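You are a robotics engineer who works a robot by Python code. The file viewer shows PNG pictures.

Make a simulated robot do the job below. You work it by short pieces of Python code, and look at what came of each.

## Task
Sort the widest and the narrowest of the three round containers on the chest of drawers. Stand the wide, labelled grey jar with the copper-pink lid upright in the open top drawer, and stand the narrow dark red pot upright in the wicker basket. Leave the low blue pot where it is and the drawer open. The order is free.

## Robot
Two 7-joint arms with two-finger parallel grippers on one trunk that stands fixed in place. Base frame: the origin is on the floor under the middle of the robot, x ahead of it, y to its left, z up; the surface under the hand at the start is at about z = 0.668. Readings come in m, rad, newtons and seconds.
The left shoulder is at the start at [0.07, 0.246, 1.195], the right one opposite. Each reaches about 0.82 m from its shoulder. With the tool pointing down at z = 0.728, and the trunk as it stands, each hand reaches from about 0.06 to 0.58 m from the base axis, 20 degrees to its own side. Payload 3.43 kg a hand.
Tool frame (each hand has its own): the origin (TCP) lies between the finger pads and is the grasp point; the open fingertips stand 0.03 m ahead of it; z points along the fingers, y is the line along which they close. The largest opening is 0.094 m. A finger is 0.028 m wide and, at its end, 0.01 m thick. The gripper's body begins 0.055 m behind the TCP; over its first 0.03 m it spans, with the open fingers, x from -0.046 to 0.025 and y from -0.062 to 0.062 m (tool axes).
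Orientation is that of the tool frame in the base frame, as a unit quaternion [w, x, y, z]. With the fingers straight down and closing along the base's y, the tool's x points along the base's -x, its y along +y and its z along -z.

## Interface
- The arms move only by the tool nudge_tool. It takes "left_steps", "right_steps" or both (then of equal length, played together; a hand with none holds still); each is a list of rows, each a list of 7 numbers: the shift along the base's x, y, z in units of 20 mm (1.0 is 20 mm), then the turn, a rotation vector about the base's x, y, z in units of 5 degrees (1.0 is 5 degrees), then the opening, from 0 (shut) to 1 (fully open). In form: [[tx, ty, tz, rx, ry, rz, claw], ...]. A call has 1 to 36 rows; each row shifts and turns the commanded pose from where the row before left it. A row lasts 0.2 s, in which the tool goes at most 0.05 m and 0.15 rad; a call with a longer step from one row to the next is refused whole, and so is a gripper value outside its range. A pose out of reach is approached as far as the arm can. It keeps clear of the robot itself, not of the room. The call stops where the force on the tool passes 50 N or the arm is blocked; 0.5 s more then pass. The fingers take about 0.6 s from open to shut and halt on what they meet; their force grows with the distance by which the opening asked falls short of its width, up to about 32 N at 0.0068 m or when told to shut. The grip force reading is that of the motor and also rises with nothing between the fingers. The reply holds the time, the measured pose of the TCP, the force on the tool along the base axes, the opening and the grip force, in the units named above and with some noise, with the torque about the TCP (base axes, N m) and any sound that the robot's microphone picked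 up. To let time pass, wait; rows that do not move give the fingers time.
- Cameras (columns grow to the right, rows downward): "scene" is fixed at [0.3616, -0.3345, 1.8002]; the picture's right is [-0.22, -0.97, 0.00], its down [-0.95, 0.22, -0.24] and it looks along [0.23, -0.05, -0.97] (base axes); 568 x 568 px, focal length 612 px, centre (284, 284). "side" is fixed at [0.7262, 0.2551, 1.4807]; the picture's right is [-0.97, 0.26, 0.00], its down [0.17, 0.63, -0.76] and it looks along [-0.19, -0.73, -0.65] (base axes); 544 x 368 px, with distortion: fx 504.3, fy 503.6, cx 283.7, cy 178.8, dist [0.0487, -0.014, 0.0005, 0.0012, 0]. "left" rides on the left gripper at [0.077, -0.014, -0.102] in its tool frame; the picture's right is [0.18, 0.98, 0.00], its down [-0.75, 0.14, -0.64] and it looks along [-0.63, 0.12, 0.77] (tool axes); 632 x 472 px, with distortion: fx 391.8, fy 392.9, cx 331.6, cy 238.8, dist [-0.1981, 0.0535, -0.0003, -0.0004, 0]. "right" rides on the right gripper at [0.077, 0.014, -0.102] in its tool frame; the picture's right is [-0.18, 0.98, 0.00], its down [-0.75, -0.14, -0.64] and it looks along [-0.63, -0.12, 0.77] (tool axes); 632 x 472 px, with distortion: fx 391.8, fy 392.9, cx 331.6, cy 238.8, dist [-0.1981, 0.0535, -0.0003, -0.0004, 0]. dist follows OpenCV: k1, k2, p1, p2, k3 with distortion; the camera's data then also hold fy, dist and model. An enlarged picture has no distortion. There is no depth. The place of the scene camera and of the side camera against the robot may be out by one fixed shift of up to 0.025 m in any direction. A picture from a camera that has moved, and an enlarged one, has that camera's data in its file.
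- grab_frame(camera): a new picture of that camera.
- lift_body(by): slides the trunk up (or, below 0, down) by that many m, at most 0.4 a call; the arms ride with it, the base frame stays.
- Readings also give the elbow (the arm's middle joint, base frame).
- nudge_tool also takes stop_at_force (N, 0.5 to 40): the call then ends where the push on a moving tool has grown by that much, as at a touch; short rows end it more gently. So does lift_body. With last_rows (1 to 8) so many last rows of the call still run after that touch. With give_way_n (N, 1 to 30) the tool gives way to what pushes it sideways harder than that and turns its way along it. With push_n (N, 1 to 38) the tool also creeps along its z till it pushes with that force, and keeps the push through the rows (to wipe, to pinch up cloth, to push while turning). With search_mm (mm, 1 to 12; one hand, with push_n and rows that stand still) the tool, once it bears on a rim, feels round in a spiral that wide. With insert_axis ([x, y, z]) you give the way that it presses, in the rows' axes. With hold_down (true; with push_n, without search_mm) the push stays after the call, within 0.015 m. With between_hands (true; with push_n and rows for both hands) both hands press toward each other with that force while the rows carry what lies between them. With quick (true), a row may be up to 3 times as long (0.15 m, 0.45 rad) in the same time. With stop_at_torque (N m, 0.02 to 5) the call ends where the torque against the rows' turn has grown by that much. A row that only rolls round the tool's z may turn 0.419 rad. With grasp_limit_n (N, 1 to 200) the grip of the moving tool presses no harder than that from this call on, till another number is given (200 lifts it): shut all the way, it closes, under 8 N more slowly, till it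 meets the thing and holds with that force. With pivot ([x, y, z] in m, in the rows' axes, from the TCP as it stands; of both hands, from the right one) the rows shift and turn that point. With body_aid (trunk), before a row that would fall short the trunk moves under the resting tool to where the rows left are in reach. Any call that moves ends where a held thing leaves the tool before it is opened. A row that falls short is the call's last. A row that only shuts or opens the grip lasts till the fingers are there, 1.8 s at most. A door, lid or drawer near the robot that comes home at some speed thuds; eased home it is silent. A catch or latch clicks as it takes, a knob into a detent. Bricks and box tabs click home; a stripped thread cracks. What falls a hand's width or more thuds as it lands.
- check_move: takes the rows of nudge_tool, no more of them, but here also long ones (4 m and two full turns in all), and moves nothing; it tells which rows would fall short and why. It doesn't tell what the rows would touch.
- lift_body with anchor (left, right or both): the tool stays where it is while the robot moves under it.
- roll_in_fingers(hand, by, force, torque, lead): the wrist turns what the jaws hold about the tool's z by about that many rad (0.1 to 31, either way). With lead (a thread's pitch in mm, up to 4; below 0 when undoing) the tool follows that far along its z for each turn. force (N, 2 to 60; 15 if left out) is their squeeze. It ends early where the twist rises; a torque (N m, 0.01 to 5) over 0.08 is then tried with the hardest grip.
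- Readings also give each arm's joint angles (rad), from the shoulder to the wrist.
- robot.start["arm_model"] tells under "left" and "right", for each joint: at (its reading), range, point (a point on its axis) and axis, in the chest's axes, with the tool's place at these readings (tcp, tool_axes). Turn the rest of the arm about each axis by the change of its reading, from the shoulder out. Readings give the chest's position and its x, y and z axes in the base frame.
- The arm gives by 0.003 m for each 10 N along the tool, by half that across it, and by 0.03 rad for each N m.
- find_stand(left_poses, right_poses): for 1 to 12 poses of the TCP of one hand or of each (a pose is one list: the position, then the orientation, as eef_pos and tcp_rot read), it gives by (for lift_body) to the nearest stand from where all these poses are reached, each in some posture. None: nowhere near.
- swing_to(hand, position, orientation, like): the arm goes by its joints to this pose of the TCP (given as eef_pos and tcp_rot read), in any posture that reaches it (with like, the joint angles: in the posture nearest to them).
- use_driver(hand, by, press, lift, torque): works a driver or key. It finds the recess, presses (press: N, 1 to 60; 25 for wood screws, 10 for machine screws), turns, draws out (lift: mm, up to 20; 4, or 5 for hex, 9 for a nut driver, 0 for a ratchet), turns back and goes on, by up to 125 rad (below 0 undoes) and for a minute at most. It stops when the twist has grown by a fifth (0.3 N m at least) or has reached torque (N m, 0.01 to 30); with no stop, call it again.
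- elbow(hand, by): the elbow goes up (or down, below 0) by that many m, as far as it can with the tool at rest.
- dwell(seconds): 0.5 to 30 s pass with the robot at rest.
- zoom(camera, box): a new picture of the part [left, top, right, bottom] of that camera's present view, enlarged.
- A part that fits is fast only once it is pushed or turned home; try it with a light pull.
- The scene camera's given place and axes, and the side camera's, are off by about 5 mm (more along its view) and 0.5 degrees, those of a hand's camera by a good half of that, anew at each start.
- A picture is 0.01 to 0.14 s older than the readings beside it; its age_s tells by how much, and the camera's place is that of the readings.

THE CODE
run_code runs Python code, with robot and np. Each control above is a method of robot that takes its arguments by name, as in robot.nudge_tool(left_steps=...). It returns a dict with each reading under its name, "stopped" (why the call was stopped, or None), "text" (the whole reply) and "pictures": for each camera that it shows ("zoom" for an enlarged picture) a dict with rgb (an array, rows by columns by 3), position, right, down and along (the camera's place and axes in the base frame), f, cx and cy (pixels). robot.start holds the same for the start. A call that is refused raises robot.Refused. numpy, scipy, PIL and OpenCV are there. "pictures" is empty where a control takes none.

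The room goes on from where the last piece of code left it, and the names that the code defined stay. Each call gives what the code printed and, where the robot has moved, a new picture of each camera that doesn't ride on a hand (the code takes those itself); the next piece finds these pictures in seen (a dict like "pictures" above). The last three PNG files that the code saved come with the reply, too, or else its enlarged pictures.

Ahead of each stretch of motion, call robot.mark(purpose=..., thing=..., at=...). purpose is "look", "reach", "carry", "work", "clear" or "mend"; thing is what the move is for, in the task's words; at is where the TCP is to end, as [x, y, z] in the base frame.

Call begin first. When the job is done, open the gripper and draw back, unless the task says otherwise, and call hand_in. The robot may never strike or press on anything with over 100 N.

Request:
begin()

```text
The code runs in /workdir/runs/start0.
time_s: 0.0
left_eef_pos: [0.4527, -0.0332, 1.1231]
left_tcp_rot: [-0.001, -0.001, 1.0, 0.0]
left_contact_force: [0.2, -0.3, 0.5]
left_wrist_torque: [-0.02, 0.0, 0.02]
left_width: 0.0942
left_gripper_force: 0.0
left_joint angles: [2.225, 0.157, 1.176, 1.548, 1.749, 1.634, -2.443]
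left_elbow: [0.3083, 0.2659, 1.3623]
right_eef_pos: [0.3174, -0.3733, 1.165]
right_tcp_rot: [0.001, 0.0, 1.0, 0.001]
right_contact_force: [0.3, -0.1, -0.4]
right_wrist_torque: [-0.03, -0.01, -0.02]
right_width: 0.0939
right_gripper_force: 0.0
right_joint angles: [2.416, 1.67, 1.309, 2.269, 0.63, 2.845, 2.557]
right_elbow: [0.0739, -0.5376, 1.1876]
trunk travel left (down, up): [-0.775, 0.065]
chest position: [-0.0001, -0.0002, 1.1968]
chest axes: [[1.0, -0.0002, -0.0001], [0.0002, 1.0, 0.0002], [0.0001, -0.0002, 1.0]]
at 0 s; pictures: scene, side
```

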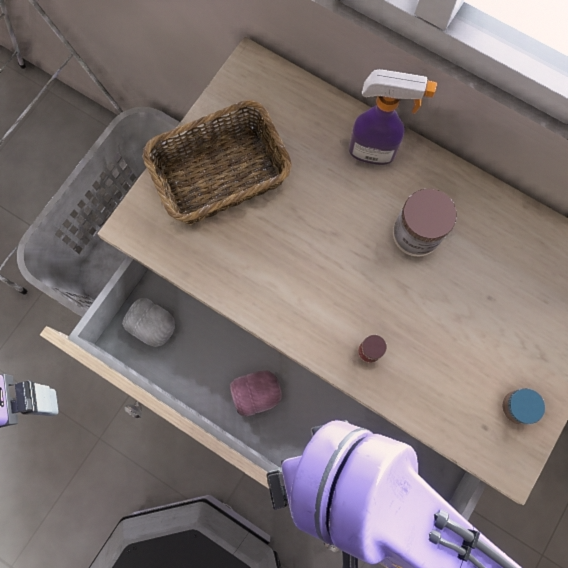

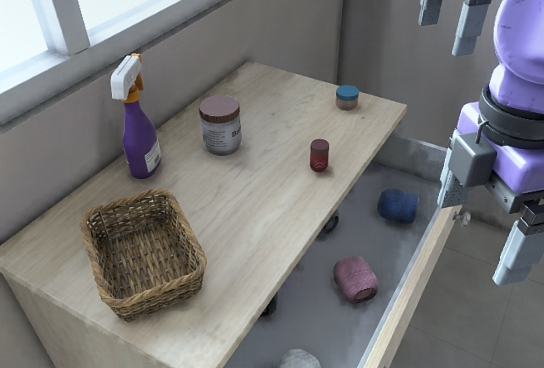

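```python
import numpy as np, cv2
from PIL import Image
print(robot.start.keys())
print(robot.start['arm_model'])
for k,p in robot.start['pictures'].items():
    print(k,{a:b for a,b in p.items() if a!='rgb'})
L=robot.grab_frame(camera='left'); R=robot.grab_frame(camera='right')
for n,r in (('left',L),('right',R)):
    p=r['pictures'][n]
    print(n,{a:b for a,b in p.items() if a!='rgb'})
    Image.fromarray(p['rgb']).save(n+'0.png')
S=robot.grab_frame(camera='scene')
Image.fromarray(S['pictures']['scene']['rgb']).resize((1136,1136),Image.LANCZOS).save('scene0.png')
```

```text
dict_keys(['stopped', 'text', 'time_s', 'left_eef_pos', 'left_tcp_rot', 'left_contact_force', 'left_wrist_torque', 'left_width', 'left_gripper_force', 'left_joint angles', 'left_elbow', 'right_eef_pos', 'right_tcp_rot', 'right_contact_force', 'right_wrist_torque', 'right_width', 'right_gripper_force', 'right_joint angles', 'right_elbow', 'trunk travel left (down, up)', 'chest position', 'chest axes', 'pictures', 'arm_model'])
{'left': {'at': [2.2246, 0.15778, 1.17653, 1.54741, 1.74865, 1.63433, -2.44364], 'range': [[-1.15192, 2.96706], [-0.40143, 2.56563], [-2.56563, 2.56563], [0.03491, 2.51327], [-2.86234, 2.86234], [-2.86234, 2.86234], [-3.00197, 3.00197]], 'point': [[0.0699, 0.1773, -0.001], [0.0699, 0.2465, -0.001], [0.138, 0.2602, 0.0512], [0.3072, 0.265, 0.1665], [0.3695, 0.1731, 0.1628], [0.4529, -0.0334, 0.1168], [0.4529, -0.0334, 0.0618]], 'axis': [[0.0, -1.0, 0.0002], [-0.6083, 0.0002, 0.7937], [-0.7839, -0.1573, -0.6007], [0.5137, 0.3791, -0.7696], [-0.3669, 0.908, 0.2024], [0.5561, 0.6643, 0.4994], [0.0007, 0.0006, 1.0]], 'slides': [False, False, False, False, False, False, False], 'tcp': [0.4528, -0.0335, -0.0732], 'tool_axes': [[-1.0, -0.0011, 0.0007], [-0.0011, 1.0, -0.0005], [-0.0007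, -0.0006, -1.0]]}, 'right': {'at': [2.41606, 1.66976, 1.309, 2.26893, 0.63024, 2.84489, 2.55673], 'range': [[-1.15192, 2.96706], [-0.40143, 2.56563], [-2.56563, 2.56563], [0.03491, 2.51327], [-2.86234, 2.86234], [-2.86234, 2.86234], [-3.00197, 3.00197]], 'point': [[0.0699, -0.1768, -0.0009], [0.0699, -0.246, -0.0009], [0.0642, -0.3325, -0.0073], [0.0756, -0.537, -0.006], [0.1626, -0.5008, 0.0527], [0.317, -0.3719, 0.1589], [0.317, -0.3719, 0.1039]], 'axis': [[0.0, -1.0, 0.0002], [0.7482, -0.0001, -0.6635], [-0.0655, -0.9951, -0.0737], [-0.5518, -0.0254, 0.8336], [0.679, 0.5666, 0.4667], [0.4785, 0.7215, -0.5005], [0.0002, -0.0005, -1.0]], 'slides': [False, False, False, False, False, False, False], 'tcp': [0.3171, -0.372, -0.0311], 'tool_axes': [[-1.0, 0.0006, -0.0001], [0.0006, 1.0, -0.0005], [0.0002, -0.0005, -1.0]]}}
scene {'position': array([ 0.3616, -0.3345,  1.8002]), 'right': array([-0.223 , -0.9748,  0.    ]), 'down': array([-0.9464,  0.2165, -0.2398]), 'along': array([ 0.2338, -0.0535, -0.9708]), 'f': 611.5, 'cx': 284.0, 'cy': 284.0, 'age_s': 0.041}
right {'position': array([ 0.2402, -0.3581,  1.267 ]), 'right': array([1.844e-01, 9.829e-01, 5.000e-04]), 'down': array([ 0.7529, -0.1416,  0.6427]), 'along': array([ 0.6317, -0.1181, -0.7661]), 'f': 391.8, 'cx': 331.6, 'cy': 238.8, 'fy': 392.9, 'dist': array([-0.1981,  0.0535, -0.0003, -0.0004,  0.    ]), 'model': 'radial', 'age_s': 0.038}
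left {'position': array([ 0.3755, -0.0491,  1.2252]), 'right': array([-1.846e-01,  9.828e-01,  7.000e-04]), 'down': array([0.7538, 0.1411, 0.6417]), 'along': array([ 0.6305,  0.119 , -0.767 ]), 'f': 391.8, 'cx': 331.6, 'cy': 238.8, 'fy': 392.9, 'dist': array([-0.1981,  0.0535, -0.0003, -0.0004,  0.    ]), 'model': 'radial', 'age_s': 0.043}
side {'position': array([0.7262, 0.2551, 1.4807]), 'right': array([-0.9664,  0.2572,  0.    ]), 'down': array([ 0.168 ,  0.6313, -0.7571]), 'along': array([-0.1947, -0.7316, -0.6533]), 'f': 504.3, 'cx': 283.7, 'cy': 178.8, 'fy': 503.6, 'dist': array([ 0.0487, -0.014 ,  0.0005,  0.0012,  0.    ]), 'model': 'radial', 'age_s': 0.042}
left {'position': array([ 0.3755, -0.0491,  1.2252]), 'right': array([-1.846e-01,  9.828e-01,  7.000e-04]), 'down': array([0.7538, 0.1411, 0.6417]), 'along': array([ 0.6305,  0.119 , -0.767 ]), 'f': 391.8, 'cx': 331.6, 'cy': 238.8, 'fy': 392.9, 'dist': array([-0.1981,  0.0535, -0.0003, -0.0004,  0.    ]), 'model': 'radial', 'age_s': 0.043}
right {'position': array([ 0.2402, -0.3581,  1.267 ]), 'right': array([1.844e-01, 9.829e-01, 5.000e-04]), 'down': array([ 0.7529, -0.1416,  0.6427]), 'along': array([ 0.6317, -0.1181, -0.7661]), 'f': 391.8, 'cx': 331.6, 'cy': 238.8, 'fy': 392.9, 'dist': array([-0.1981,  0.0535, -0.0003, -0.0004,  0.    ]), 'model': 'radial', 'age_s': 0.038}
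at 0 s; pictures: left0.png, right0.png, scene0.png
```

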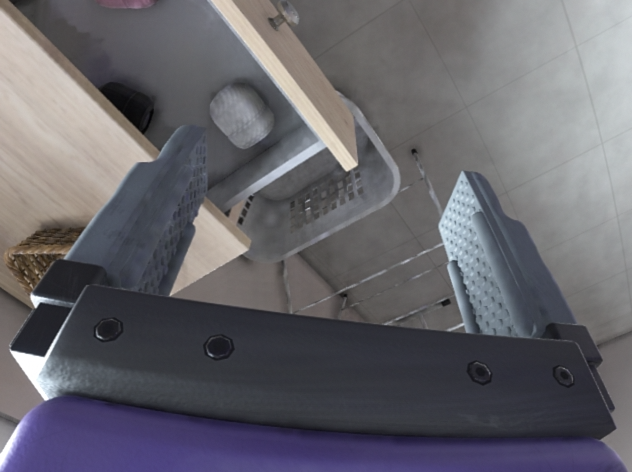

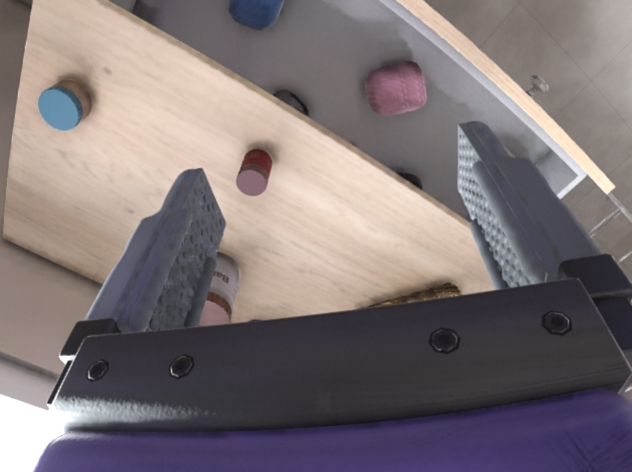

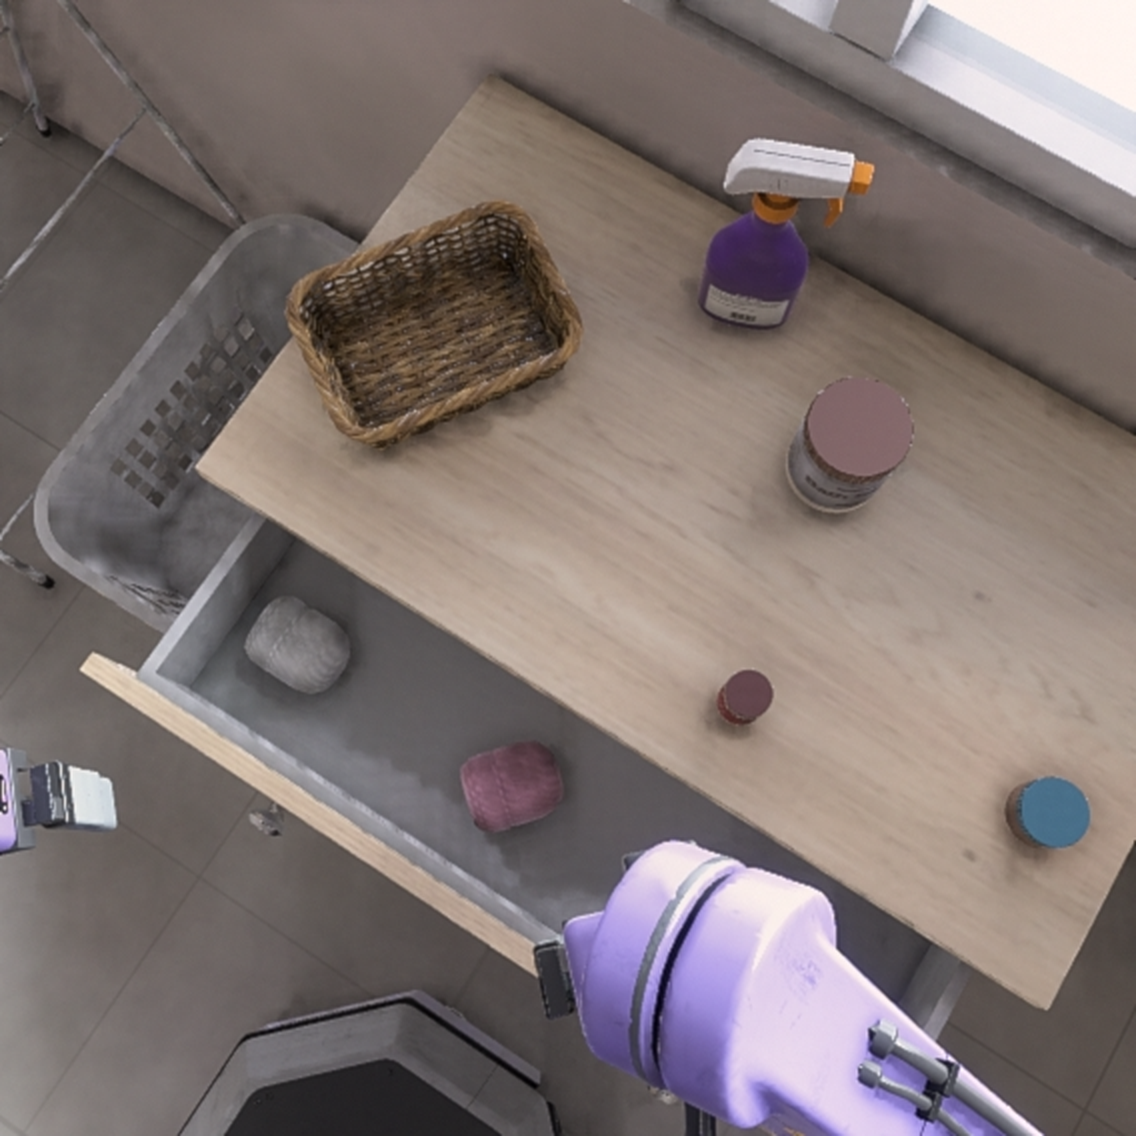

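```python
from scipy.spatial.transform import Rotation as Rot
from scipy.optimize import least_squares
def K(p): return np.array([[p['f'],0,p['cx']],[0,p.get('fy',p['f']),p['cy']],[0,0,1.]])
def Rm(p): return np.array([p['right'],p['down'],p['along']])
def ray(p,u,v):
    d=p.get('dist',None)
    x=cv2.undistortPointsIter(np.array([[[u,v]]],float),K(p),np.array(d,float) if d is not None else np.zeros(5),None,None,(3,100,1e-9))[0,0]
    r=Rm(p).T@np.array([x[0],x[1],1]); return np.array(p['position']),r/np.linalg.norm(r)
def onz(p,u,v,z):
    o,r=ray(p,u,v); return o+r*(z-o[2])/r[2]
def proj(p,X):
    X=np.atleast_2d(X); c=(Rm(p)@(X-p['position']).T).T
    d=p.get('dist',None)
    return cv2.projectPoints(c,np.zeros(3),np.zeros(3),K(p),np.array(d,float) if d is not None else np.zeros(5))[0][:,0]
def tri(*obs):
    A=np.zeros((3,3));b=np.zeros(3);rs=[]
    for p,u,v in obs:
        o,r=ray(p,u,v);M=np.eye(3)-np.outer(r,r);A+=M;b+=M@o;rs.append((o,M))
    X=np.linalg.solve(A,b);return X,[round(float(np.linalg.norm(M@(X-o))),4) for o,M in rs]
np.set_printoptions(precision=4,suppress=True)
P0=dict(robot.start['pictures']); sc=P0['scene'];sd=P0['side'];lc=P0['left'];rc=P0['right']
def Z(cam,box,name):
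    p=robot.zoom(camera=cam,box=box)['pictures']['zoom']; Image.fromarray(p['rgb']).save(name+'.png'); print(name,p['rgb'].shape,p['f'],p['cx'],p['cy']); return p
z1=Z('scene',[375,172,475,272],'z1'); z2=Z('side',[172,76,272,176],'z2'); z3=Z('side',[280,70,390,180],'z3')
```

```text
z1 (568, 568, 3) 3473.3 -516.9 636.2
z2 (371, 544, 3) 1872.5 500.7 381.5
z3 (371, 544, 3) 1702.4 99.3 366.9
at 0 s; pictures: z1.png, z2.png, z3.png
```

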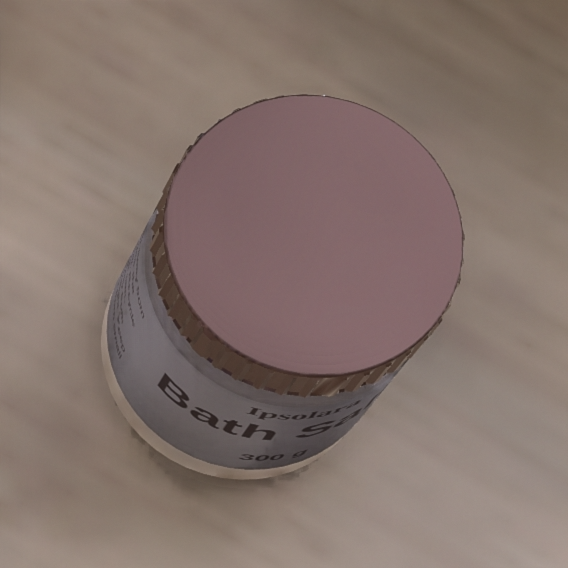

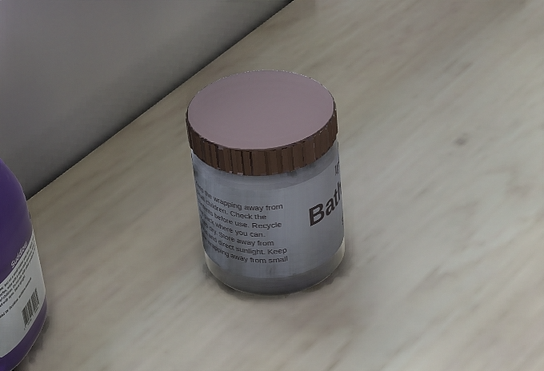

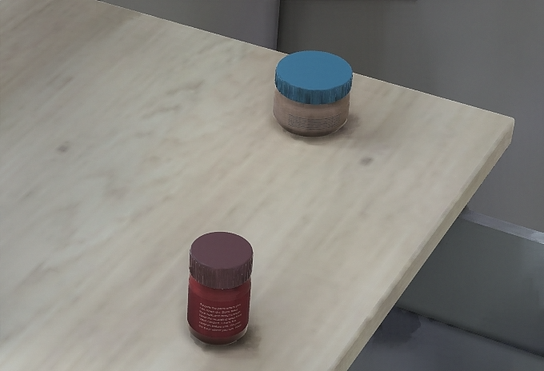

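```python
z4=Z('scene',[322,300,422,400],'z4'); z5=Z('right',[194,120,314,220],'z5'); z6=Z('right',[10,55,130,155],'z6')
```

```text
z4 (568, 568, 3) 3473.3 -215.8 -90.9
z5 (472, 632, 3) 1762.2 678.8 556.6
z6 (472, 632, 3) 1422.2 1404.3 795.6
at 0 s; pictures: z4.png, z5.png, z6.png
```

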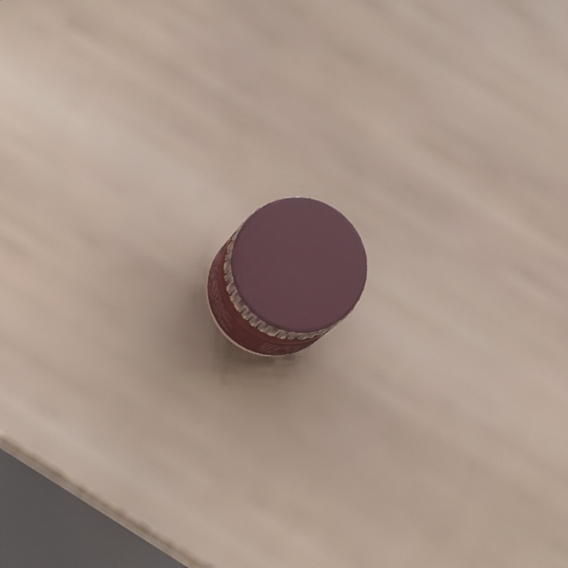

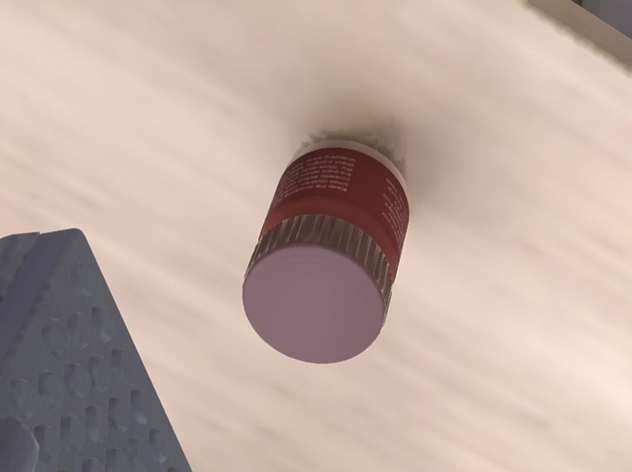

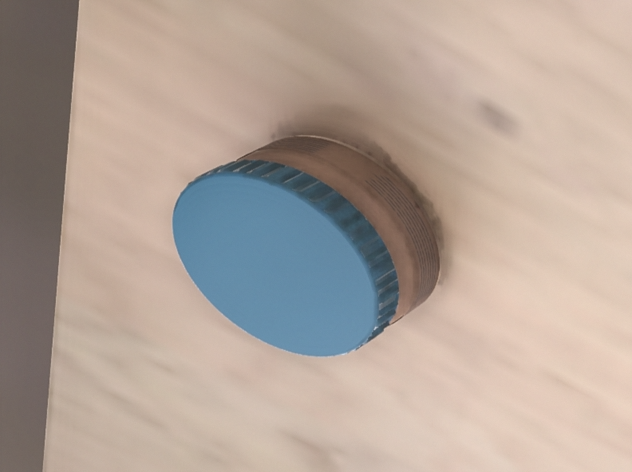

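```python
print('jar top',tri((z1,314,235),(z2,261,110)))
print('red top',tri((z4,299,265),(z3,221,250)), tri((z4,299,265),(z3,221,250),(z5,314,304)),tri((z3,221,250),(z5,314,304)))
print('blue top',tri((sc,526,406),(z3,314,70)), tri((sc,526,406),(z3,314,70),(z6,275,264)),tri((z3,314,70),(z6,275,264)))
print('corner FL',tri((sc,98,234),(lc,251,243)))
print('corner FR',tri((sc,523,505),(sd,407,104)))
print('corner BL',tri((sc,245,38),(sd,-12,252)))
print('drawer front L', tri((sc,40,334),(lc,356,165),(rc,615,186)),tri((lc,356,165),(rc,615,186)))
print('drawer front L in', tri((sc,46,326),(lc,345,170),(rc,607,193)),tri((lc,345,170),(rc,607,193)))
print('pink', tri((sc,256,393),(sd,355,278)),tri((sc,256,393),(sd,355,278),(rc,396,88)))
print('grey', tri((sc,149,322),(lc,241,115)))
print('blue yarn', tri((sd,398,206),(rc,256,5)))
for z in (0.85,0.87,0.89):
    print(z,onz(sc,98,234,z),onz(sc,523,505,z),onz(sc,245,38,z))
```

```text
jar top (array([ 0.6296, -0.6236,  0.9236]), [0.0014, 0.0014])
red top (array([ 0.4552, -0.4951,  0.8855]), [0.002, 0.002]) (array([ 0.4555, -0.4935,  0.8863]), [0.0027, 0.0017, 0.0017]) (array([ 0.4547, -0.4912,  0.8877]), [0.0001, 0.0001])
blue top (array([ 0.321 , -0.6961,  0.8685]), [0.0012, 0.0012]) (array([ 0.3211, -0.6954,  0.868 ]), [0.0017, 0.0012, 0.0016]) (array([ 0.3209, -0.6922,  0.87  ]), [0.0005, 0.0005])
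corner FL (array([ 0.7633, -0.0961,  0.7906]), [0.0009, 0.0009])
corner FR (array([ 0.1816, -0.6603,  0.8312]), [0.0012, 0.0012])
corner BL (array([ 1.0593, -0.4215,  0.8289]), [0.0006, 0.0006])
drawer front L (array([0.6089, 0.0265, 0.7922]), [0.0029, 0.0013, 0.0026]) (array([0.6047, 0.0252, 0.7969]), [0.0004, 0.0004])
drawer front L in (array([0.6196, 0.0147, 0.7925]), [0.0032, 0.0023, 0.0025]) (array([0.6143, 0.0129, 0.7983]), [0.0004, 0.0004])
pink (array([ 0.4403, -0.3006,  0.7034]), [0.0033, 0.0033]) (array([ 0.4404, -0.3002,  0.7041]), [0.0034, 0.0033, 0.0004])
grey (array([ 0.6137, -0.1374,  0.687 ]), [0.0013, 0.0013])
blue yarn (array([ 0.2838, -0.4612,  0.7114]), [0.0088, 0.0088])
0.85 [ 0.7402 -0.1094  0.85  ] [ 0.186  -0.6546  0.85  ] [ 1.0449 -0.4197  0.85  ]
0.87 [ 0.7322 -0.1142  0.87  ] [ 0.1897 -0.6479  0.87  ] [ 1.0305 -0.4179  0.87  ]
0.89 [ 0.7243 -0.1189  0.89  ] [ 0.1934 -0.6411  0.89  ] [ 1.0161 -0.4161  0.89  ]
at 0 s; pictures: none, as the robot has not moved
```

```python
z7=Z('scene',[130,80,305,255],'z7'); z8=Z('side',[40,175,250,330],'z8'); z9=Z('scene',[20,210,310,500],'z9')
```

```text
z7 (568, 568, 3) 1984.8 499.8 662.1
z8 (371, 544, 3) 1211.4 602.5 9.0
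z9 (568, 568, 3) 1197.7 517.1 144.9
at 0 s; pictures: z7.png, z8.png, z9.png
```

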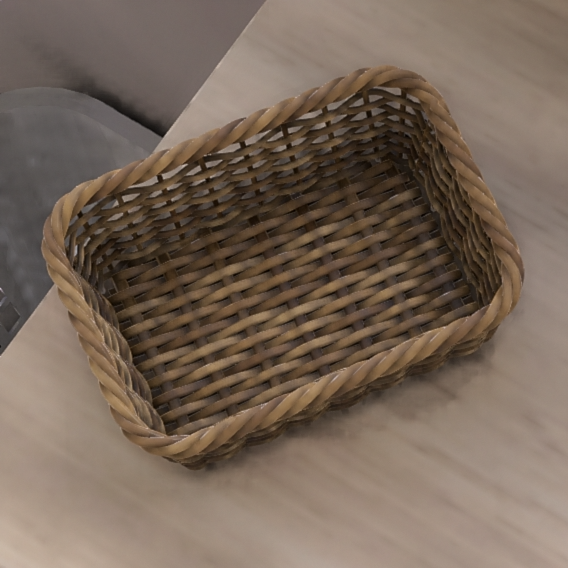

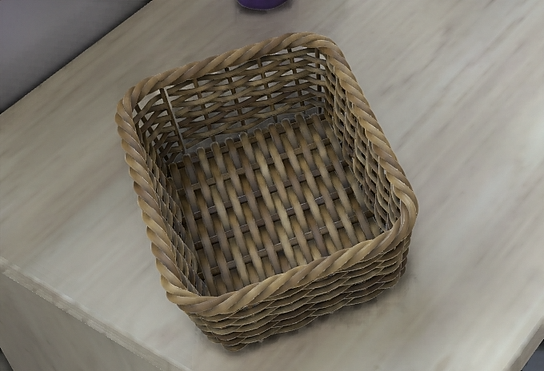

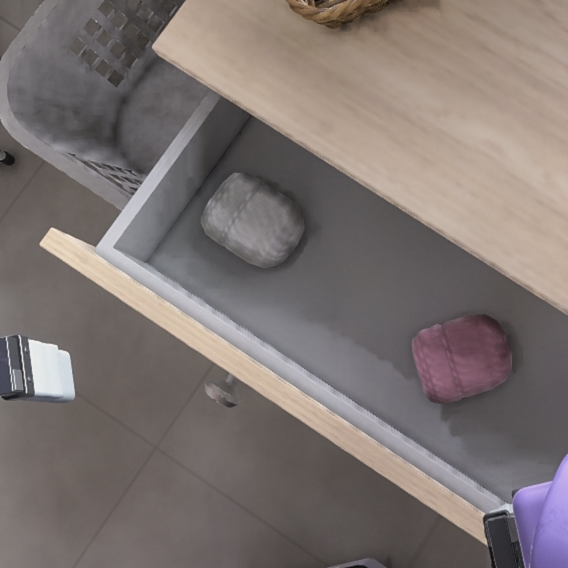

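```python
z10=Z('side',[230,110,544,368],'z10'); z11=Z('side',[400,80,544,300],'z11'); z12=Z('left',[150,60,400,280],'z12')
```

```text
z10 (371, 544, 3) 728.6 138.4 99.3
z11 (371, 544, 3) 854.4 68.4 166.8
z12 (472, 632, 3) 777.9 441.5 386.8
at 0 s; pictures: z10.png, z11.png, z12.png
```

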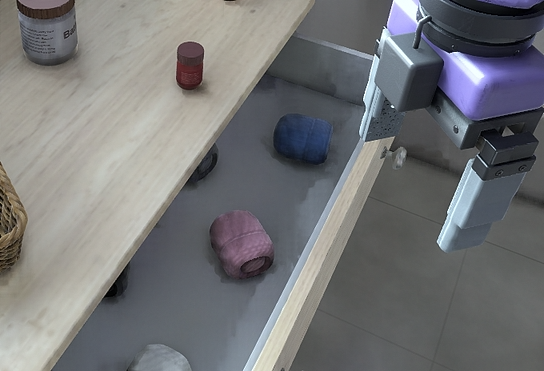

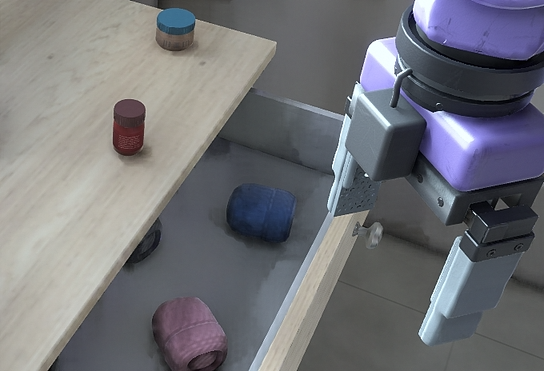

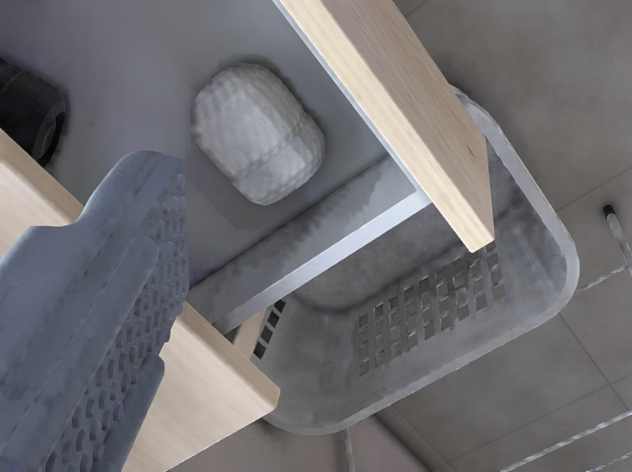

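```python
print('rim corners')
for a,b in [((62,207),(186,301)),((410,80),(129,103)),((511,300),(327,42)),((160,447),(408,222))]:
    print(tri((z7,*a),(z8,*b)))
print('floor corners')
for a,b in [((400,160),(172,165)),((478,305),(322,115))]:
    print(tri((z7,*a),(z8,*b)))
print('FL',tri((z9,153,46),(z12,276,408)))
print('FR',tri((sc,523,504),(z3,514,118)))
print('knot',tri((sc,485.5,427.5),(z3,367,160),(z6,497,117)))
print('knot2',tri((sc,490.5,298),(z2,461,141)))
for z in (0.82,0.825,0.83):
    print(z,'FL',onz(z9,153,46,z),onz(z12,276,408,z),'FR',onz(sc,523,504,z),onz(z3,514,118,z))
    print('  edge rc',onz(rc,110,0,z),onz(rc,300,113,z),onz(rc,465,220,z))
print('drawer inner corner top', tri((z9,113,247),(z12,417,191)))
print('drawer floor corner', onz(z9,147,262,0.668), onz(z9,250,117,0.668))
print('spray top',tri((sc,432,88),(sd,135,57)),tri((sc,368,84),(sd,118,82)), 'base',onz(sc,372,160,0.825),onz(sd,143,172,0.825))
```

```text
rim corners
(array([ 0.8563, -0.222 ,  0.8867]), [0.0037, 0.0037])
(array([ 0.8936, -0.4087,  0.8784]), [0.0016, 0.0016])
(array([ 0.7563, -0.4299,  0.8865]), [0.0045, 0.0045])
(array([ 0.721 , -0.2466,  0.8867]), [0.0027, 0.0027])
floor corners
(array([ 0.8784, -0.3972,  0.8228]), [0.0031, 0.0031])
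(array([ 0.7748, -0.4158,  0.8325]), [0.0106, 0.0106])
FL (array([ 0.7592, -0.0983,  0.8071]), [0.0015, 0.0015])
FR (array([ 0.1815, -0.6611,  0.8285]), [0.0022, 0.0022])
knot (array([ 0.3022, -0.6376,  0.8287]), [0.0033, 0.0025, 0.0027])
knot2 (array([ 0.4967, -0.7109,  0.8251]), [0.0017, 0.0017])
0.82 FL [ 0.753  -0.1026  0.82  ] [ 0.7486 -0.0957  0.82  ] FR [ 0.1819 -0.6652  0.82  ] [ 0.1726 -0.6718  0.82  ]
  edge rc [ 0.2334 -0.6009  0.82  ] [ 0.4096 -0.428   0.82  ] [ 0.6097 -0.2282  0.82  ]
0.825 FL [ 0.751  -0.1038  0.825 ] [ 0.744  -0.0951  0.825 ] FR [ 0.1828 -0.6635  0.825 ] [ 0.1768 -0.6648  0.825 ]
  edge rc [ 0.2335 -0.5981  0.825 ] [ 0.4078 -0.4272  0.825 ] [ 0.6056 -0.2296  0.825 ]
0.83 FL [ 0.749 -0.105  0.83 ] [ 0.7394 -0.0946  0.83  ] FR [ 0.1837 -0.6618  0.83  ] [ 0.181  -0.6578  0.83  ]
  edge rc [ 0.2335 -0.5954  0.83  ] [ 0.4059 -0.4265  0.83  ] [ 0.6014 -0.2311  0.83  ]
drawer inner corner top (array([ 0.6041, -0.0225,  0.749 ]), [0.0005, 0.0005])
drawer floor corner [ 0.6009 -0.0283  0.668 ] [ 0.72   -0.1482  0.668 ]
spray top (array([ 0.7715, -0.639 ,  1.0415]), [0.0002, 0.0002]) (array([ 0.8015, -0.5556,  1.0389]), [0.0023, 0.0023]) base [ 0.7779 -0.5859  0.825 ] [ 0.7995 -0.5725  0.825 ]
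at 0 s; pictures: none, as the robot has not moved
```

```python
def ori(psi,th):
    psi,th=np.radians([psi,th]); z=np.array([np.sin(th)*np.cos(psi),np.sin(th)*np.sin(psi),-np.cos(th)]); y=np.array([-np.sin(psi),np.cos(psi),0]); 
    return Rot.from_matrix(np.c_[np.cross(y,z),y,z])
def q2r(q): return Rot.from_quat([q[1],q[2],q[3],q[0]])
def r2q(r): q=r.as_quat(); return [float(q[3]),float(q[0]),float(q[1]),float(q[2])]
def state():
    return robot.grab_frame(camera='right')
st=state(); print(st.keys())
last=robot.start
def cur(): return np.array(last['right_eef_pos']),q2r(last['right_tcp_rot'])
def rows_of(poses,start=None):
    p,r=start or cur(); out=[]
    for P,Q,g in poses:
        out.append([*((np.array(P)-p)/0.02),*(np.degrees((Q*r.inv()).as_rotvec())/5),g]); p,r=np.array(P),Q
    return [[float(x) for x in o] for o in out]
U=np.array([0.711,0.703,0]);N=np.array([0.703,-0.711,0])
for th in (40,45,50):
  for bx in (0.785,0.80):
    poses=[([0.40,-0.47,0.95],ori(-20,th),.7),([0.448,-0.49,0.88],ori(-20,th),.7),([0.5,-0.46,0.98],ori(-15,th),.3),([bx,-0.327,0.98],ori(-6,th),.3),([bx,-0.327,0.89],ori(-6,th),.3)]
    print(th,bx,robot.check_move(right_steps=rows_of(poses))['text'])
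    print('   ',robot.find_stand(right_poses=[list(p)+r2q(q) for p,q,g in poses])['text'])
for th in (20,25,30,35):
    poses=[([0.59,-0.595,0.99],ori(-34,th),1),([0.63,-0.621,0.90],ori(-34,th),1),([0.62,-0.61,0.96],ori(-34,th),1),([0.522,-0.215,0.96],ori(45,th),1),([0.522,-0.215,0.743],ori(45,th),1)]
    print(th,robot.check_move(right_steps=rows_of(poses))['text'])
    print('   ',robot.find_stand(right_poses=[list(p)+r2q(q) for p,q,g in poses])['text'])
```

```text
dict_keys(['stopped', 'text', 'taken', 'pictures'])
40 0.785 right hand would fall short: row 1, 2, 3, 4, 5 (row 1: joint 2, 7 at its end (1 is at the shoulder); short by 0.006 m and 0.017 rad; another posture of the arm reaches the last pose; with body_aid the robot looks for a place from which the rows are in reach)
    by: None
40 0.8 right hand would fall short: row 1, 2, 3, 4, 5 (row 1: joint 2, 7 at its end (1 is at the shoulder); short by 0.006 m and 0.017 rad; the last pose is in reach with the trunk moved by -0.05 m; with body_aid the robot looks for a place from which the rows are in reach)
    by: None
45 0.785 right hand would fall short: row 1, 2, 3, 4, 5 (row 1: joint 2, 7 at its end (1 is at the shoulder); short by 0.021 m and 0.087 rad; another posture of the arm reaches the last pose; with body_aid the robot looks for a place from which the rows are in reach)
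    by: -0.1
45 0.8 right hand would fall short: row 1, 2, 3, 4, 5 (row 1: joint 2, 7 at its end (1 is at the shoulder); short by 0.021 m and 0.087 rad; another posture of the arm reaches the last pose; with body_aid the robot looks for a place from which the rows are in reach)
    by: None
50 0.785 right hand would fall short: row 1, 2, 3, 4, 5 (row 1: joint 2, 7 at its end (1 is at the shoulder); short by 0.039 m and 0.157 rad; another posture of the arm reaches the last pose; with body_aid the robot looks for a place from which the rows are in reach)
    by: -0.1
50 0.8 right hand would fall short: row 1, 2, 3, 4, 5 (row 1: joint 2, 7 at its end (1 is at the shoulder); short by 0.039 m and 0.157 rad; another posture of the arm reaches the last pose; with body_aid the robot looks for a place from which the rows are in reach)
    by: -0.1
20 right hand would fall short: row 1, 2, 3, 4, 5 (row 1: joint 7 at its end (1 is at the shoulder); short by 0.216 m and 0.384 rad; another posture of the arm reaches the last pose; with body_aid the robot looks for a place from which the rows are in reach)
    by: None
25 right hand would fall short: row 1, 2, 3, 4, 5 (row 1: joint 1, 7 at its end (1 is at the shoulder); short by 0.207 m and 0.384 rad; another posture of the arm reaches the last pose; with body_aid the robot looks for a place from which the rows are in reach)
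    by: -0.1
30 right hand would fall short: row 1, 2, 3, 4, 5 (row 1: joint 1, 7 at its end (1 is at the shoulder); short by 0.204 m and 0.401 rad; another posture of the arm reaches the last pose; with body_aid the robot looks for a place from which the rows are in reach)
    by: -0.1
35 right hand would fall short: row 1, 2, 3, 4, 5 (row 1: joint 1, 7 at its end (1 is at the shoulder); short by 0.203 m and 0.436 rad; another posture of the arm reaches the last pose; with body_aid the robot looks for a place from which the rows are in reach)
    by: -0.1
at 0 s; pictures: scene, side
```

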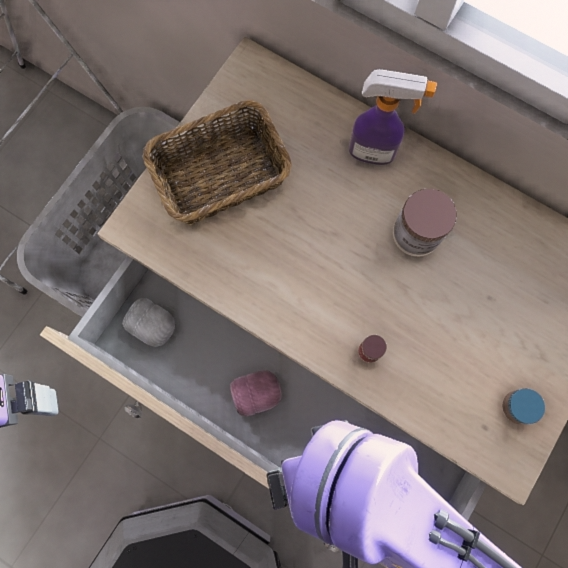

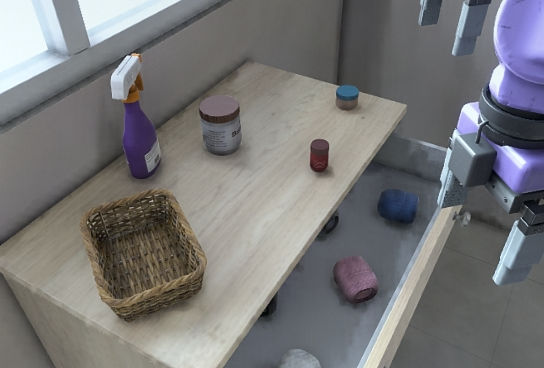

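```python
AM=robot.start['arm_model']['right']
q0=np.array(AM['at']);RG=np.array(AM['range']);PT=np.array(AM['point']);AX=np.array(AM['axis']);AX/=np.linalg.norm(AX,axis=1)[:,None]
T0=np.array(AM['tcp']);R0=np.array(AM['tool_axes']).T
def rodr(a,t):
    Kx=np.array([[0,-a[2],a[1]],[a[2],0,-a[0]],[-a[1],a[0],0]]);return np.eye(3)+np.sin(t)*Kx+(1-np.cos(t))*Kx@Kx
def fk(q,cz=1.1968,full=False):
    R=np.eye(3);t=np.array([0,0,cz]);pts=[];axs=[]
    for i in range(7):
        pts.append(R@PT[i]+t);axs.append(R@AX[i])
        Ri=rodr(AX[i],q[i]-q0[i]); t=t+R@(PT[i]-Ri@PT[i]); R=R@Ri
    if full: return R@T0+t,R@R0,np.array(pts),np.array(axs)
    return R@T0+t,R@R0
def ik(P,Q,qi,cz,lim=True,it=100):
    q=np.array(qi,float);Qm=Q.as_matrix()
    for k in range(it):
        p,R,pts,axs=fk(q,cz,True)
        e=np.r_[np.array(P)-p,0.2*cv2.Rodrigues(Qm@R.T)[0].ravel()]
        if np.linalg.norm(e)<2e-4: break
        J=np.r_[np.cross(axs,p-pts).T,0.2*axs.T]
        dq=J.T@np.linalg.solve(J@J.T+1e-4*np.eye(6),e)
        dq*=min(1,0.4/np.abs(dq).max()); q+=dq
        if lim: q=np.clip(q,RG[:,0]+.02,RG[:,1]-.02)
    return q,np.linalg.norm(e),pts
rng=np.random.default_rng(0)
def sols(P,Q,cz,n=80):
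    out=[]
    for i in range(n):
        q,e,pts=ik(P,Q,rng.uniform(RG[:,0],RG[:,1]),cz,it=60)
        if e<5e-4: out.append(np.r_[q,pts[3]])
    out=np.array(out)
    if len(out)==0: return out
    out=out[np.lexsort((out[:,2],np.sign(out[:,5])))]
    keep=[out[0]]
    for o in out[1:]:
        if np.abs(o[:7]-keep[-1][:7]).max()>0.35: keep.append(o)
    return np.array(keep)
FL=Rot.from_rotvec([0,0,np.pi])
np.set_printoptions(precision=2,suppress=True,linewidth=160)
for flip in (0,1):
    f=FL if flip else Rot.identity()
    for nm,P,Q in [('pot',[0.448,-0.49,0.88],ori(-20,45)),('basket',[0.79,-0.327,0.89],ori(-6,45)),('jar',[0.63,-0.621,0.90],ori(-34,30)),('drA',[0.522,-0.215,0.743],ori(45,30))]:
        print(flip,nm);print(sols(P,Q*f,1.10))
np.set_printoptions(precision=4,suppress=True,linewidth=160)
```

```text
0.96]
 [ 1.88  1.93  1.04  2.23  0.45  1.04 -2.48 -0.   -0.53  1.06]
 [ 1.48  1.88  1.37  2.23  0.48  0.94 -2.33  0.01 -0.53  1.1 ]
 [ 0.71  1.91  2.02  2.23  0.49  0.78 -2.04  0.03 -0.53  1.16]
 [ 0.17  2.09  2.41  2.23  0.39  0.61 -1.63  0.07 -0.51  1.23]
 [-0.05  2.25  2.53  2.23  0.23  0.51 -1.25  0.1  -0.48  1.27]]
0 basket
[[ 1.16 -0.23 -2.28  0.83  2.84 -1.12 -0.07  0.34 -0.2   1.  ]
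 [ 1.57 -0.32 -1.28  0.83  2.03 -0.77 -0.45  0.35 -0.18  1.09]
 [ 1.81 -0.14 -0.59  0.83  1.26 -0.47 -0.49  0.36 -0.22  1.14]
 [ 1.89  0.11 -0.03  0.83  0.08 -0.32  0.07  0.35 -0.28  1.16]
 [ 1.89  0.19  0.14  0.83 -0.33 -0.33  0.32  0.35 -0.3   1.16]
 [ 1.75  0.45  0.82  0.83 -1.29 -0.58  0.79  0.34 -0.35  1.13]
 [ 1.57  0.54  1.27  0.83 -1.61 -0.75  0.82  0.33 -0.37  1.09]
 [ 1.23  0.51  2.09  0.83 -2.05 -1.03  0.72  0.32 -0.37  1.02]
 [ 1.08  0.38  2.55  0.83 -2.33 -1.15  0.6   0.32 -0.34  0.99]
 [ 1.08 -0.14 -2.55  0.83 -0.73  1.18  2.56  0.34 -0.22  0.98]
 [ 1.19 -0.26 -2.19  0.83 -0.96  1.09  2.44  0.34 -0.2   1.01]
 [ 1.56 -0.32 -1.3   0.83 -1.5   0.77  2.29  0.35 -0.18  1.09]
 [ 1.79 -0.17 -0.68  0.83 -2.01  0.51  2.37  0.36 -0.21  1.14]
 [ 1.89  0.2   0.15  0.83  2.63  0.33 -2.98  0.35 -0.3   1.16]
 [ 1.83  0.36  0.54  0.83  1.9   0.46 -2.69  0.34 -0.33  1.14]
 [ 1.74  0.46  0.83  0.83  1.54  0.58 -2.65  0.34 -0.35  1.13]
 [ 1.49  0.56  1.47  0.83  0.98  0.83 -2.76  0.33 -0.37  1.07]
 [ 1.3   0.54  1.91  0.83  0.66  0.98 -2.9   0.33 -0.37  1.04]]
0 jar
[[ 1.2   0.15 -2.09  0.97  2.84 -1.54  0.09  0.34 -0.31  1.01]
 [ 1.65  0.09 -1.32  0.97  1.92 -1.1  -0.25  0.36 -0.3   1.11]
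 [ 1.93  0.24 -0.8   0.97  1.16 -0.78 -0.23  0.34 -0.34  1.18]
 [ 2.14  0.69 -0.01  0.97 -0.37 -0.67  0.45  0.27 -0.43  1.19]
 [ 2.09  0.89  0.38  0.97 -0.86 -0.82  0.69  0.25 -0.46  1.17]
 [ 1.28  1.09  1.94  0.97 -1.61 -1.32  0.87  0.22 -0.49  1.06]
 [ 0.98  0.34 -2.55  0.97 -0.79  1.7   2.49  0.31 -0.36  0.97]
 [-1.13  2.17 -2.53  0.97  1.62  0.91 -2.86  0.24 -0.48  1.15]
 [ 1.03  0.28 -2.43  0.97 -0.9   1.67  2.44  0.31 -0.35  0.98]
 [ 1.22  0.14 -2.05  0.97 -1.23  1.52  2.32  0.34 -0.31  1.01]
 [ 1.51  0.07 -1.55  0.97 -1.62  1.25  2.28  0.36 -0.29  1.08]
 [ 1.76  0.13 -1.12  0.97 -2.    0.97  2.35  0.35 -0.31  1.14]
 [ 2.03  0.36 -0.56  0.97 -2.77  0.67  2.7   0.32 -0.36  1.19]
 [ 2.12  0.83  0.25  0.97  2.01  0.77 -2.91  0.26 -0.45  1.18]
 [ 1.78  1.08  1.09  0.97  1.26  1.08 -2.88  0.23 -0.49  1.12]
 [ 1.53  1.11  1.52  0.97  1.02  1.2  -2.93  0.23 -0.49  1.09]]
0 drA
[[ 2.   -0.38 -0.38  1.82  2.21 -0.94 -2.11  0.33 -0.15  1.19]
 [ 2.1  -0.03 -0.12  1.82  1.93 -0.57 -2.37  0.34 -0.24  1.22]
 [ 2.06  0.52  0.26  1.82  1.13 -0.02 -2.3   0.31 -0.38  1.19]
 [ 2.05  0.53  0.27  1.82  0.07 -0.01 -1.26  0.31 -0.39  1.19]
 [ 2.05  0.55  0.29  1.82 -1.07 -0.02 -0.13  0.31 -0.39  1.19]
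 [ 1.94  0.76  0.5   1.82 -1.56 -0.25  0.3   0.28 -0.43  1.15]
 [ 1.28  1.07  1.36  1.82 -1.67 -0.75  0.25  0.23 -0.49  1.05]
 [ 0.38  0.87  2.48  1.82 -1.79 -1.26  0.15  0.17 -0.45  0.92]
 [ 2.   -0.38 -0.38  1.82 -1.43  0.94  0.54  0.33 -0.15  1.19]
 [ 2.06  0.52  0.26  1.82 -2.07  0.02  0.88  0.31 -0.38  1.19]
 [ 2.05  0.53  0.27  1.82 -2.84  0.01  1.65  0.31 -0.39  1.19]
 [ 2.05  0.54  0.28  1.82  2.84  0.01  2.24  0.31 -0.39  1.19]
 [ 2.05  0.55  0.29  1.82  2.08  0.02  2.98  0.31 -0.39  1.19]
 [ 1.91  0.79  0.54  1.82  1.42  0.29 -2.98  0.28 -0.44  1.15]
 [ 0.34  0.83  2.55  1.82  0.61  1.3   2.55  0.16 -0.45  0.91]]
1 pot
[[ 0.11 -0.01 -2.45  2.23 -2.36 -1.89 -2.84  0.12 -0.26  0.81]
 [ 0.51 -0.38 -2.18  2.23 -2.66 -1.91  2.98  0.22 -0.16  0.86]
 [ 2.4   0.01 -0.68  2.23  2.65 -0.82  0.97  0.28 -0.27  1.3 ]
 [ 1.93  1.94  1.    2.23 -2.13 -1.06 -1.94 -0.   -0.52  1.06]
 [ 1.44  1.88  1.41  2.23 -2.17 -0.93 -1.82  0.01 -0.53  1.1 ]
 [ 1.03  1.88  1.75  2.23 -2.21 -0.85 -1.73  0.02 -0.53  1.13]
 [ 0.11 -0.01 -2.45  2.23 -0.43  1.89 -0.9   0.12 -0.26  0.81]
 [-1.11  1.17 -2.22  2.23  0.43  1.09  0.59 -0.   -0.52  1.04]
 [ 0.51 -0.38 -2.18  2.23 -0.75  1.91 -1.39  0.22 -0.16  0.87]
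 [ 1.98 -0.38 -0.97  2.23 -1.03  1.22 -2.21  0.33 -0.16  1.19]
 [ 2.34 -0.07 -0.72  2.23 -0.96  0.89 -2.51  0.29 -0.25  1.28]
 [ 2.6   0.28 -0.59  2.23 -0.72  0.61 -2.95  0.23 -0.34  1.32]
 [ 2.73  0.47 -0.56  2.23 -0.48  0.51  2.98  0.19 -0.39  1.32]
 [ 2.81  2.55  0.56  2.23  0.07  1.58 -0.16  0.02 -0.42  0.87]
 [ 2.02  1.97  0.93  2.23  0.43  1.09  0.59 -0.   -0.52  1.04]
 [ 0.97  1.89  1.8   2.23  0.49  0.84  0.99  0.02 -0.53  1.14]
 [ 0.4   1.99  2.26  2.23  0.46  0.69  1.29  0.05 -0.52  1.2 ]
 [ 0.03  2.18  2.49  2.23  0.31  0.55  1.72  0.09 -0.49  1.25]]
1 basket
[[ 1.23 -0.28 -2.08  0.83  2.68 -1.06  2.98  0.34 -0.19  1.02]
 [ 1.46 -0.33 -1.53  0.83  2.24 -0.87  2.76  0.35 -0.18  1.07]
 [ 1.76 -0.2  -0.78  0.83  1.51 -0.55  2.62  0.36 -0.21  1.13]
 [ 1.89  0.04 -0.18  0.83  0.46 -0.33  2.98  0.35 -0.26  1.16]
 [ 1.89  0.14  0.03  0.83 -0.07 -0.32 -2.98  0.35 -0.29  1.16]
 [ 1.85  0.32  0.44  0.83 -0.87 -0.42 -2.51  0.35 -0.33  1.15]
 [ 1.71  0.48  0.93  0.83 -1.38 -0.62 -2.34  0.34 -0.36  1.12]
 [ 1.5   0.56  1.45  0.83 -1.71 -0.82 -2.33  0.33 -0.37  1.08]
 [ 1.29  0.54  1.93  0.83 -1.97 -0.98 -2.39  0.33 -0.37  1.04]
 [ 1.15  0.46  2.3   0.83 -2.18 -1.09 -2.47  0.32 -0.35  1.01]
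 [ 1.08 -0.14 -2.55  0.83 -0.73  1.18 -0.58  0.34 -0.22  0.98]
 [ 1.37 -0.33 -1.74  0.83 -1.23  0.94 -0.8   0.35 -0.18  1.05]
 [ 1.62 -0.3  -1.17  0.83 -1.59  0.72 -0.85  0.35 -0.19  1.1 ]
 [ 1.8  -0.16 -0.63  0.83 -2.07  0.49 -0.75  0.36 -0.22  1.14]
 [ 1.89  0.15  0.06  0.83  2.84  0.32  0.04  0.35 -0.29  1.16]
 [ 1.85  0.32  0.43  0.83  2.08  0.42  0.41  0.35 -0.33  1.15]
 [ 1.67  0.51  1.03  0.83  1.35  0.66  0.48  0.34 -0.36  1.11]
 [ 1.36  0.55  1.76  0.83  0.77  0.93  0.29  0.33 -0.37  1.05]
 [ 1.16  0.47  2.26  0.83  0.41  1.08  0.1   0.32 -0.36  1.01]]
1 jar
[[ 1.72  0.11 -1.19  0.97  1.76 -1.02  2.87  0.35 -0.31  1.13]
 [ 1.94  0.25 -0.78  0.97  1.13 -0.77  2.91  0.33 -0.34  1.18]
 [ 2.14  0.63 -0.12  0.97 -0.18 -0.64 -2.79  0.28 -0.42  1.2 ]
 [ 1.63  1.1   1.35  0.97 -1.4  -1.16 -2.28  0.23 -0.49  1.1 ]
 [ 1.17  1.06  2.15  0.97 -1.69 -1.38 -2.28  0.23 -0.49  1.05]
 [ 0.98  0.97  2.55  0.97 -1.87 -1.5  -2.31  0.23 -0.47  1.02]
 [ 0.98  0.34 -2.55  0.97 -0.79  1.7  -0.65  0.31 -0.36  0.97]
 [-1.13  2.17 -2.53  0.97  1.62  0.91  0.29  0.24 -0.48  1.15]
 [ 1.09  0.23 -2.31  0.97 -1.02  1.63 -0.75  0.32 -0.33  0.99]
 [ 1.4   0.08 -1.74  0.97 -1.47  1.36 -0.86  0.35 -0.3   1.05]
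 [ 1.79  0.14 -1.07  0.97 -2.06  0.94 -0.77  0.35 -0.31  1.15]
 [ 1.95  0.26 -0.76  0.97 -2.43  0.76 -0.61  0.33 -0.34  1.18]
 [ 2.04  0.39 -0.52  0.97 -2.84  0.66 -0.4   0.32 -0.37  1.2 ]
 [ 2.12  0.56 -0.22  0.97  2.84  0.63 -0.09  0.29 -0.41  1.2 ]
 [ 2.12  0.82  0.24  0.97  2.03  0.76  0.23  0.26 -0.45  1.18]
 [ 2.03  0.96  0.57  0.97  1.66  0.9   0.28  0.24 -0.47  1.16]
 [ 1.79  1.08  1.07  0.97  1.27  1.07  0.26  0.23 -0.49  1.12]
 [ 1.32  1.1   1.87  0.97  0.82  1.3   0.14  0.22 -0.49  1.07]
 [ 0.98  0.97  2.55  0.97  0.4   1.5  -0.04  0.23 -0.47  1.02]]
1 drA
[[ 2.   -0.38 -0.38  1.82  2.21 -0.94  1.03  0.33 -0.15  1.19]
 [ 2.06  0.52  0.26  1.82  1.   -0.02  0.97  0.31 -0.38  1.19]
 [ 2.05  0.53  0.27  1.82  0.16 -0.01  1.8   0.31 -0.39  1.19]
 [ 2.05  0.54  0.28  1.82 -0.83 -0.02  2.78  0.31 -0.39  1.19]
 [ 2.03  0.58  0.31  1.82 -1.37 -0.05 -2.98  0.3  -0.4   1.18]
 [ 1.48  1.03  1.12  1.82 -1.65 -0.64 -2.88  0.24 -0.48  1.07]
 [ 1.19  1.07  1.48  1.82 -1.68 -0.79 -2.9   0.22 -0.49  1.04]
 [ 0.71  1.03  2.05  1.82 -1.73 -1.03 -2.94  0.19 -0.48  0.98]
 [ 2.04 -0.27 -0.29  1.82 -1.45  0.82 -2.63  0.33 -0.18  1.2 ]
 [ 2.05  0.53  0.27  1.82 -2.78  0.01 -1.56  0.31 -0.39  1.19]
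 [ 2.05  0.55  0.29  1.82  2.1   0.02 -0.18  0.31 -0.39  1.19]
 [ 1.85  0.85  0.63  1.82  1.37  0.36  0.12  0.27 -0.45  1.13]
 [ 1.57  1.01  1.02  1.82  1.19  0.59 -0.03  0.25 -0.48  1.08]
 [ 1.21  1.07  1.46  1.82  1.05  0.78 -0.16  0.22 -0.49  1.04]
 [ 0.81  1.05  1.93  1.82  0.91  0.97 -0.31  0.2  -0.48  0.99]
 [ 0.42  0.9   2.42  1.82  0.69  1.22 -0.52  0.17 -0.46  0.93]]
at 0 s; pictures: none, as the robot has not moved
```

```python
def boxpts(b):
    return np.array([[x,y,z] for x in b[0] for y in b[1] for z in b[2]])
EDG=[(0,1),(2,3),(4,5),(6,7),(0,2),(1,3),(4,6),(5,7),(0,4),(1,5),(2,6),(3,7)]
def gboxes(w=0.094):
    h=w/2
    return {'f1':((-.014,.014),(h,h+.011),(-.03,.03)),'f2':((-.014,.014),(-h-.011,-h),(-.03,.03)),
     'r1':((-.014,.014),(h,h+.016),(-.055,-.005)),'r2':((-.014,.014),(-h-.016,-h),(-.055,-.005)),
     'bar':((-.025,.025),(-.062,.062),(-.075,-.055)),'body':((-.033,.033),(-.064,.064),(-.125,-.075)),
     'box':((-.048,-.02),(-.02,.02),(-.11,-.058)),'wr':((-.045,.045),(-.045,.045),(-.24,-.125)),'cam':((.03,.10),(-.02,.045),(-.135,-.085))}
def draw(p,P,Q,name,s=2):
    im=cv2.resize(np.ascontiguousarray(p['rgb']),None,fx=s,fy=s,interpolation=cv2.INTER_CUBIC)
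    for k,b in gboxes().items():
        uv=proj(p,Q.apply(boxpts(b))+P)*s
        for i,j in EDG: cv2.line(im,tuple(int(a) for a in uv[i]),tuple(int(a) for a in uv[j]),(255,255,0) if k[0] in 'fr' else (255,0,0) if k=='box' else (0,255,0),1)
    Image.fromarray(im).save(name)
draw(z11,np.array(robot.start['left_eef_pos']),q2r(robot.start['left_tcp_rot']),'ov.png')
# circle fits
def circ(c,r,n=60): t=np.linspace(0,2*np.pi,n); return np.c_[c[0]+r*np.cos(t),c[1]+r*np.sin(t),np.full(n,c[2])]
def ovc(p,cs,name,s=2):
    im=cv2.resize(np.ascontiguousarray(p['rgb']),None,fx=s,fy=s,interpolation=cv2.INTER_CUBIC)
    for c,r in cs:
        for u,v in proj(p,circ(c,r))*s: cv2.circle(im,(int(round(u)),int(round(v))),1,(0,255,0),-1)
    Image.fromarray(im).save(name)
ovc(z2,[((.6296,-.6236,.9236),.04),((.6296,-.6236,.906),.04),((.6296,-.6236,.827),.039)],'ov2.png')
ovc(z3,[((.4547,-.4912,.8877),.018),((.4547,-.4912,.872),.018),((.4547,-.4912,.827),.017)],'ov3.png')
```

```text
at 0 s; pictures: ov.png, ov2.png, ov3.png
```

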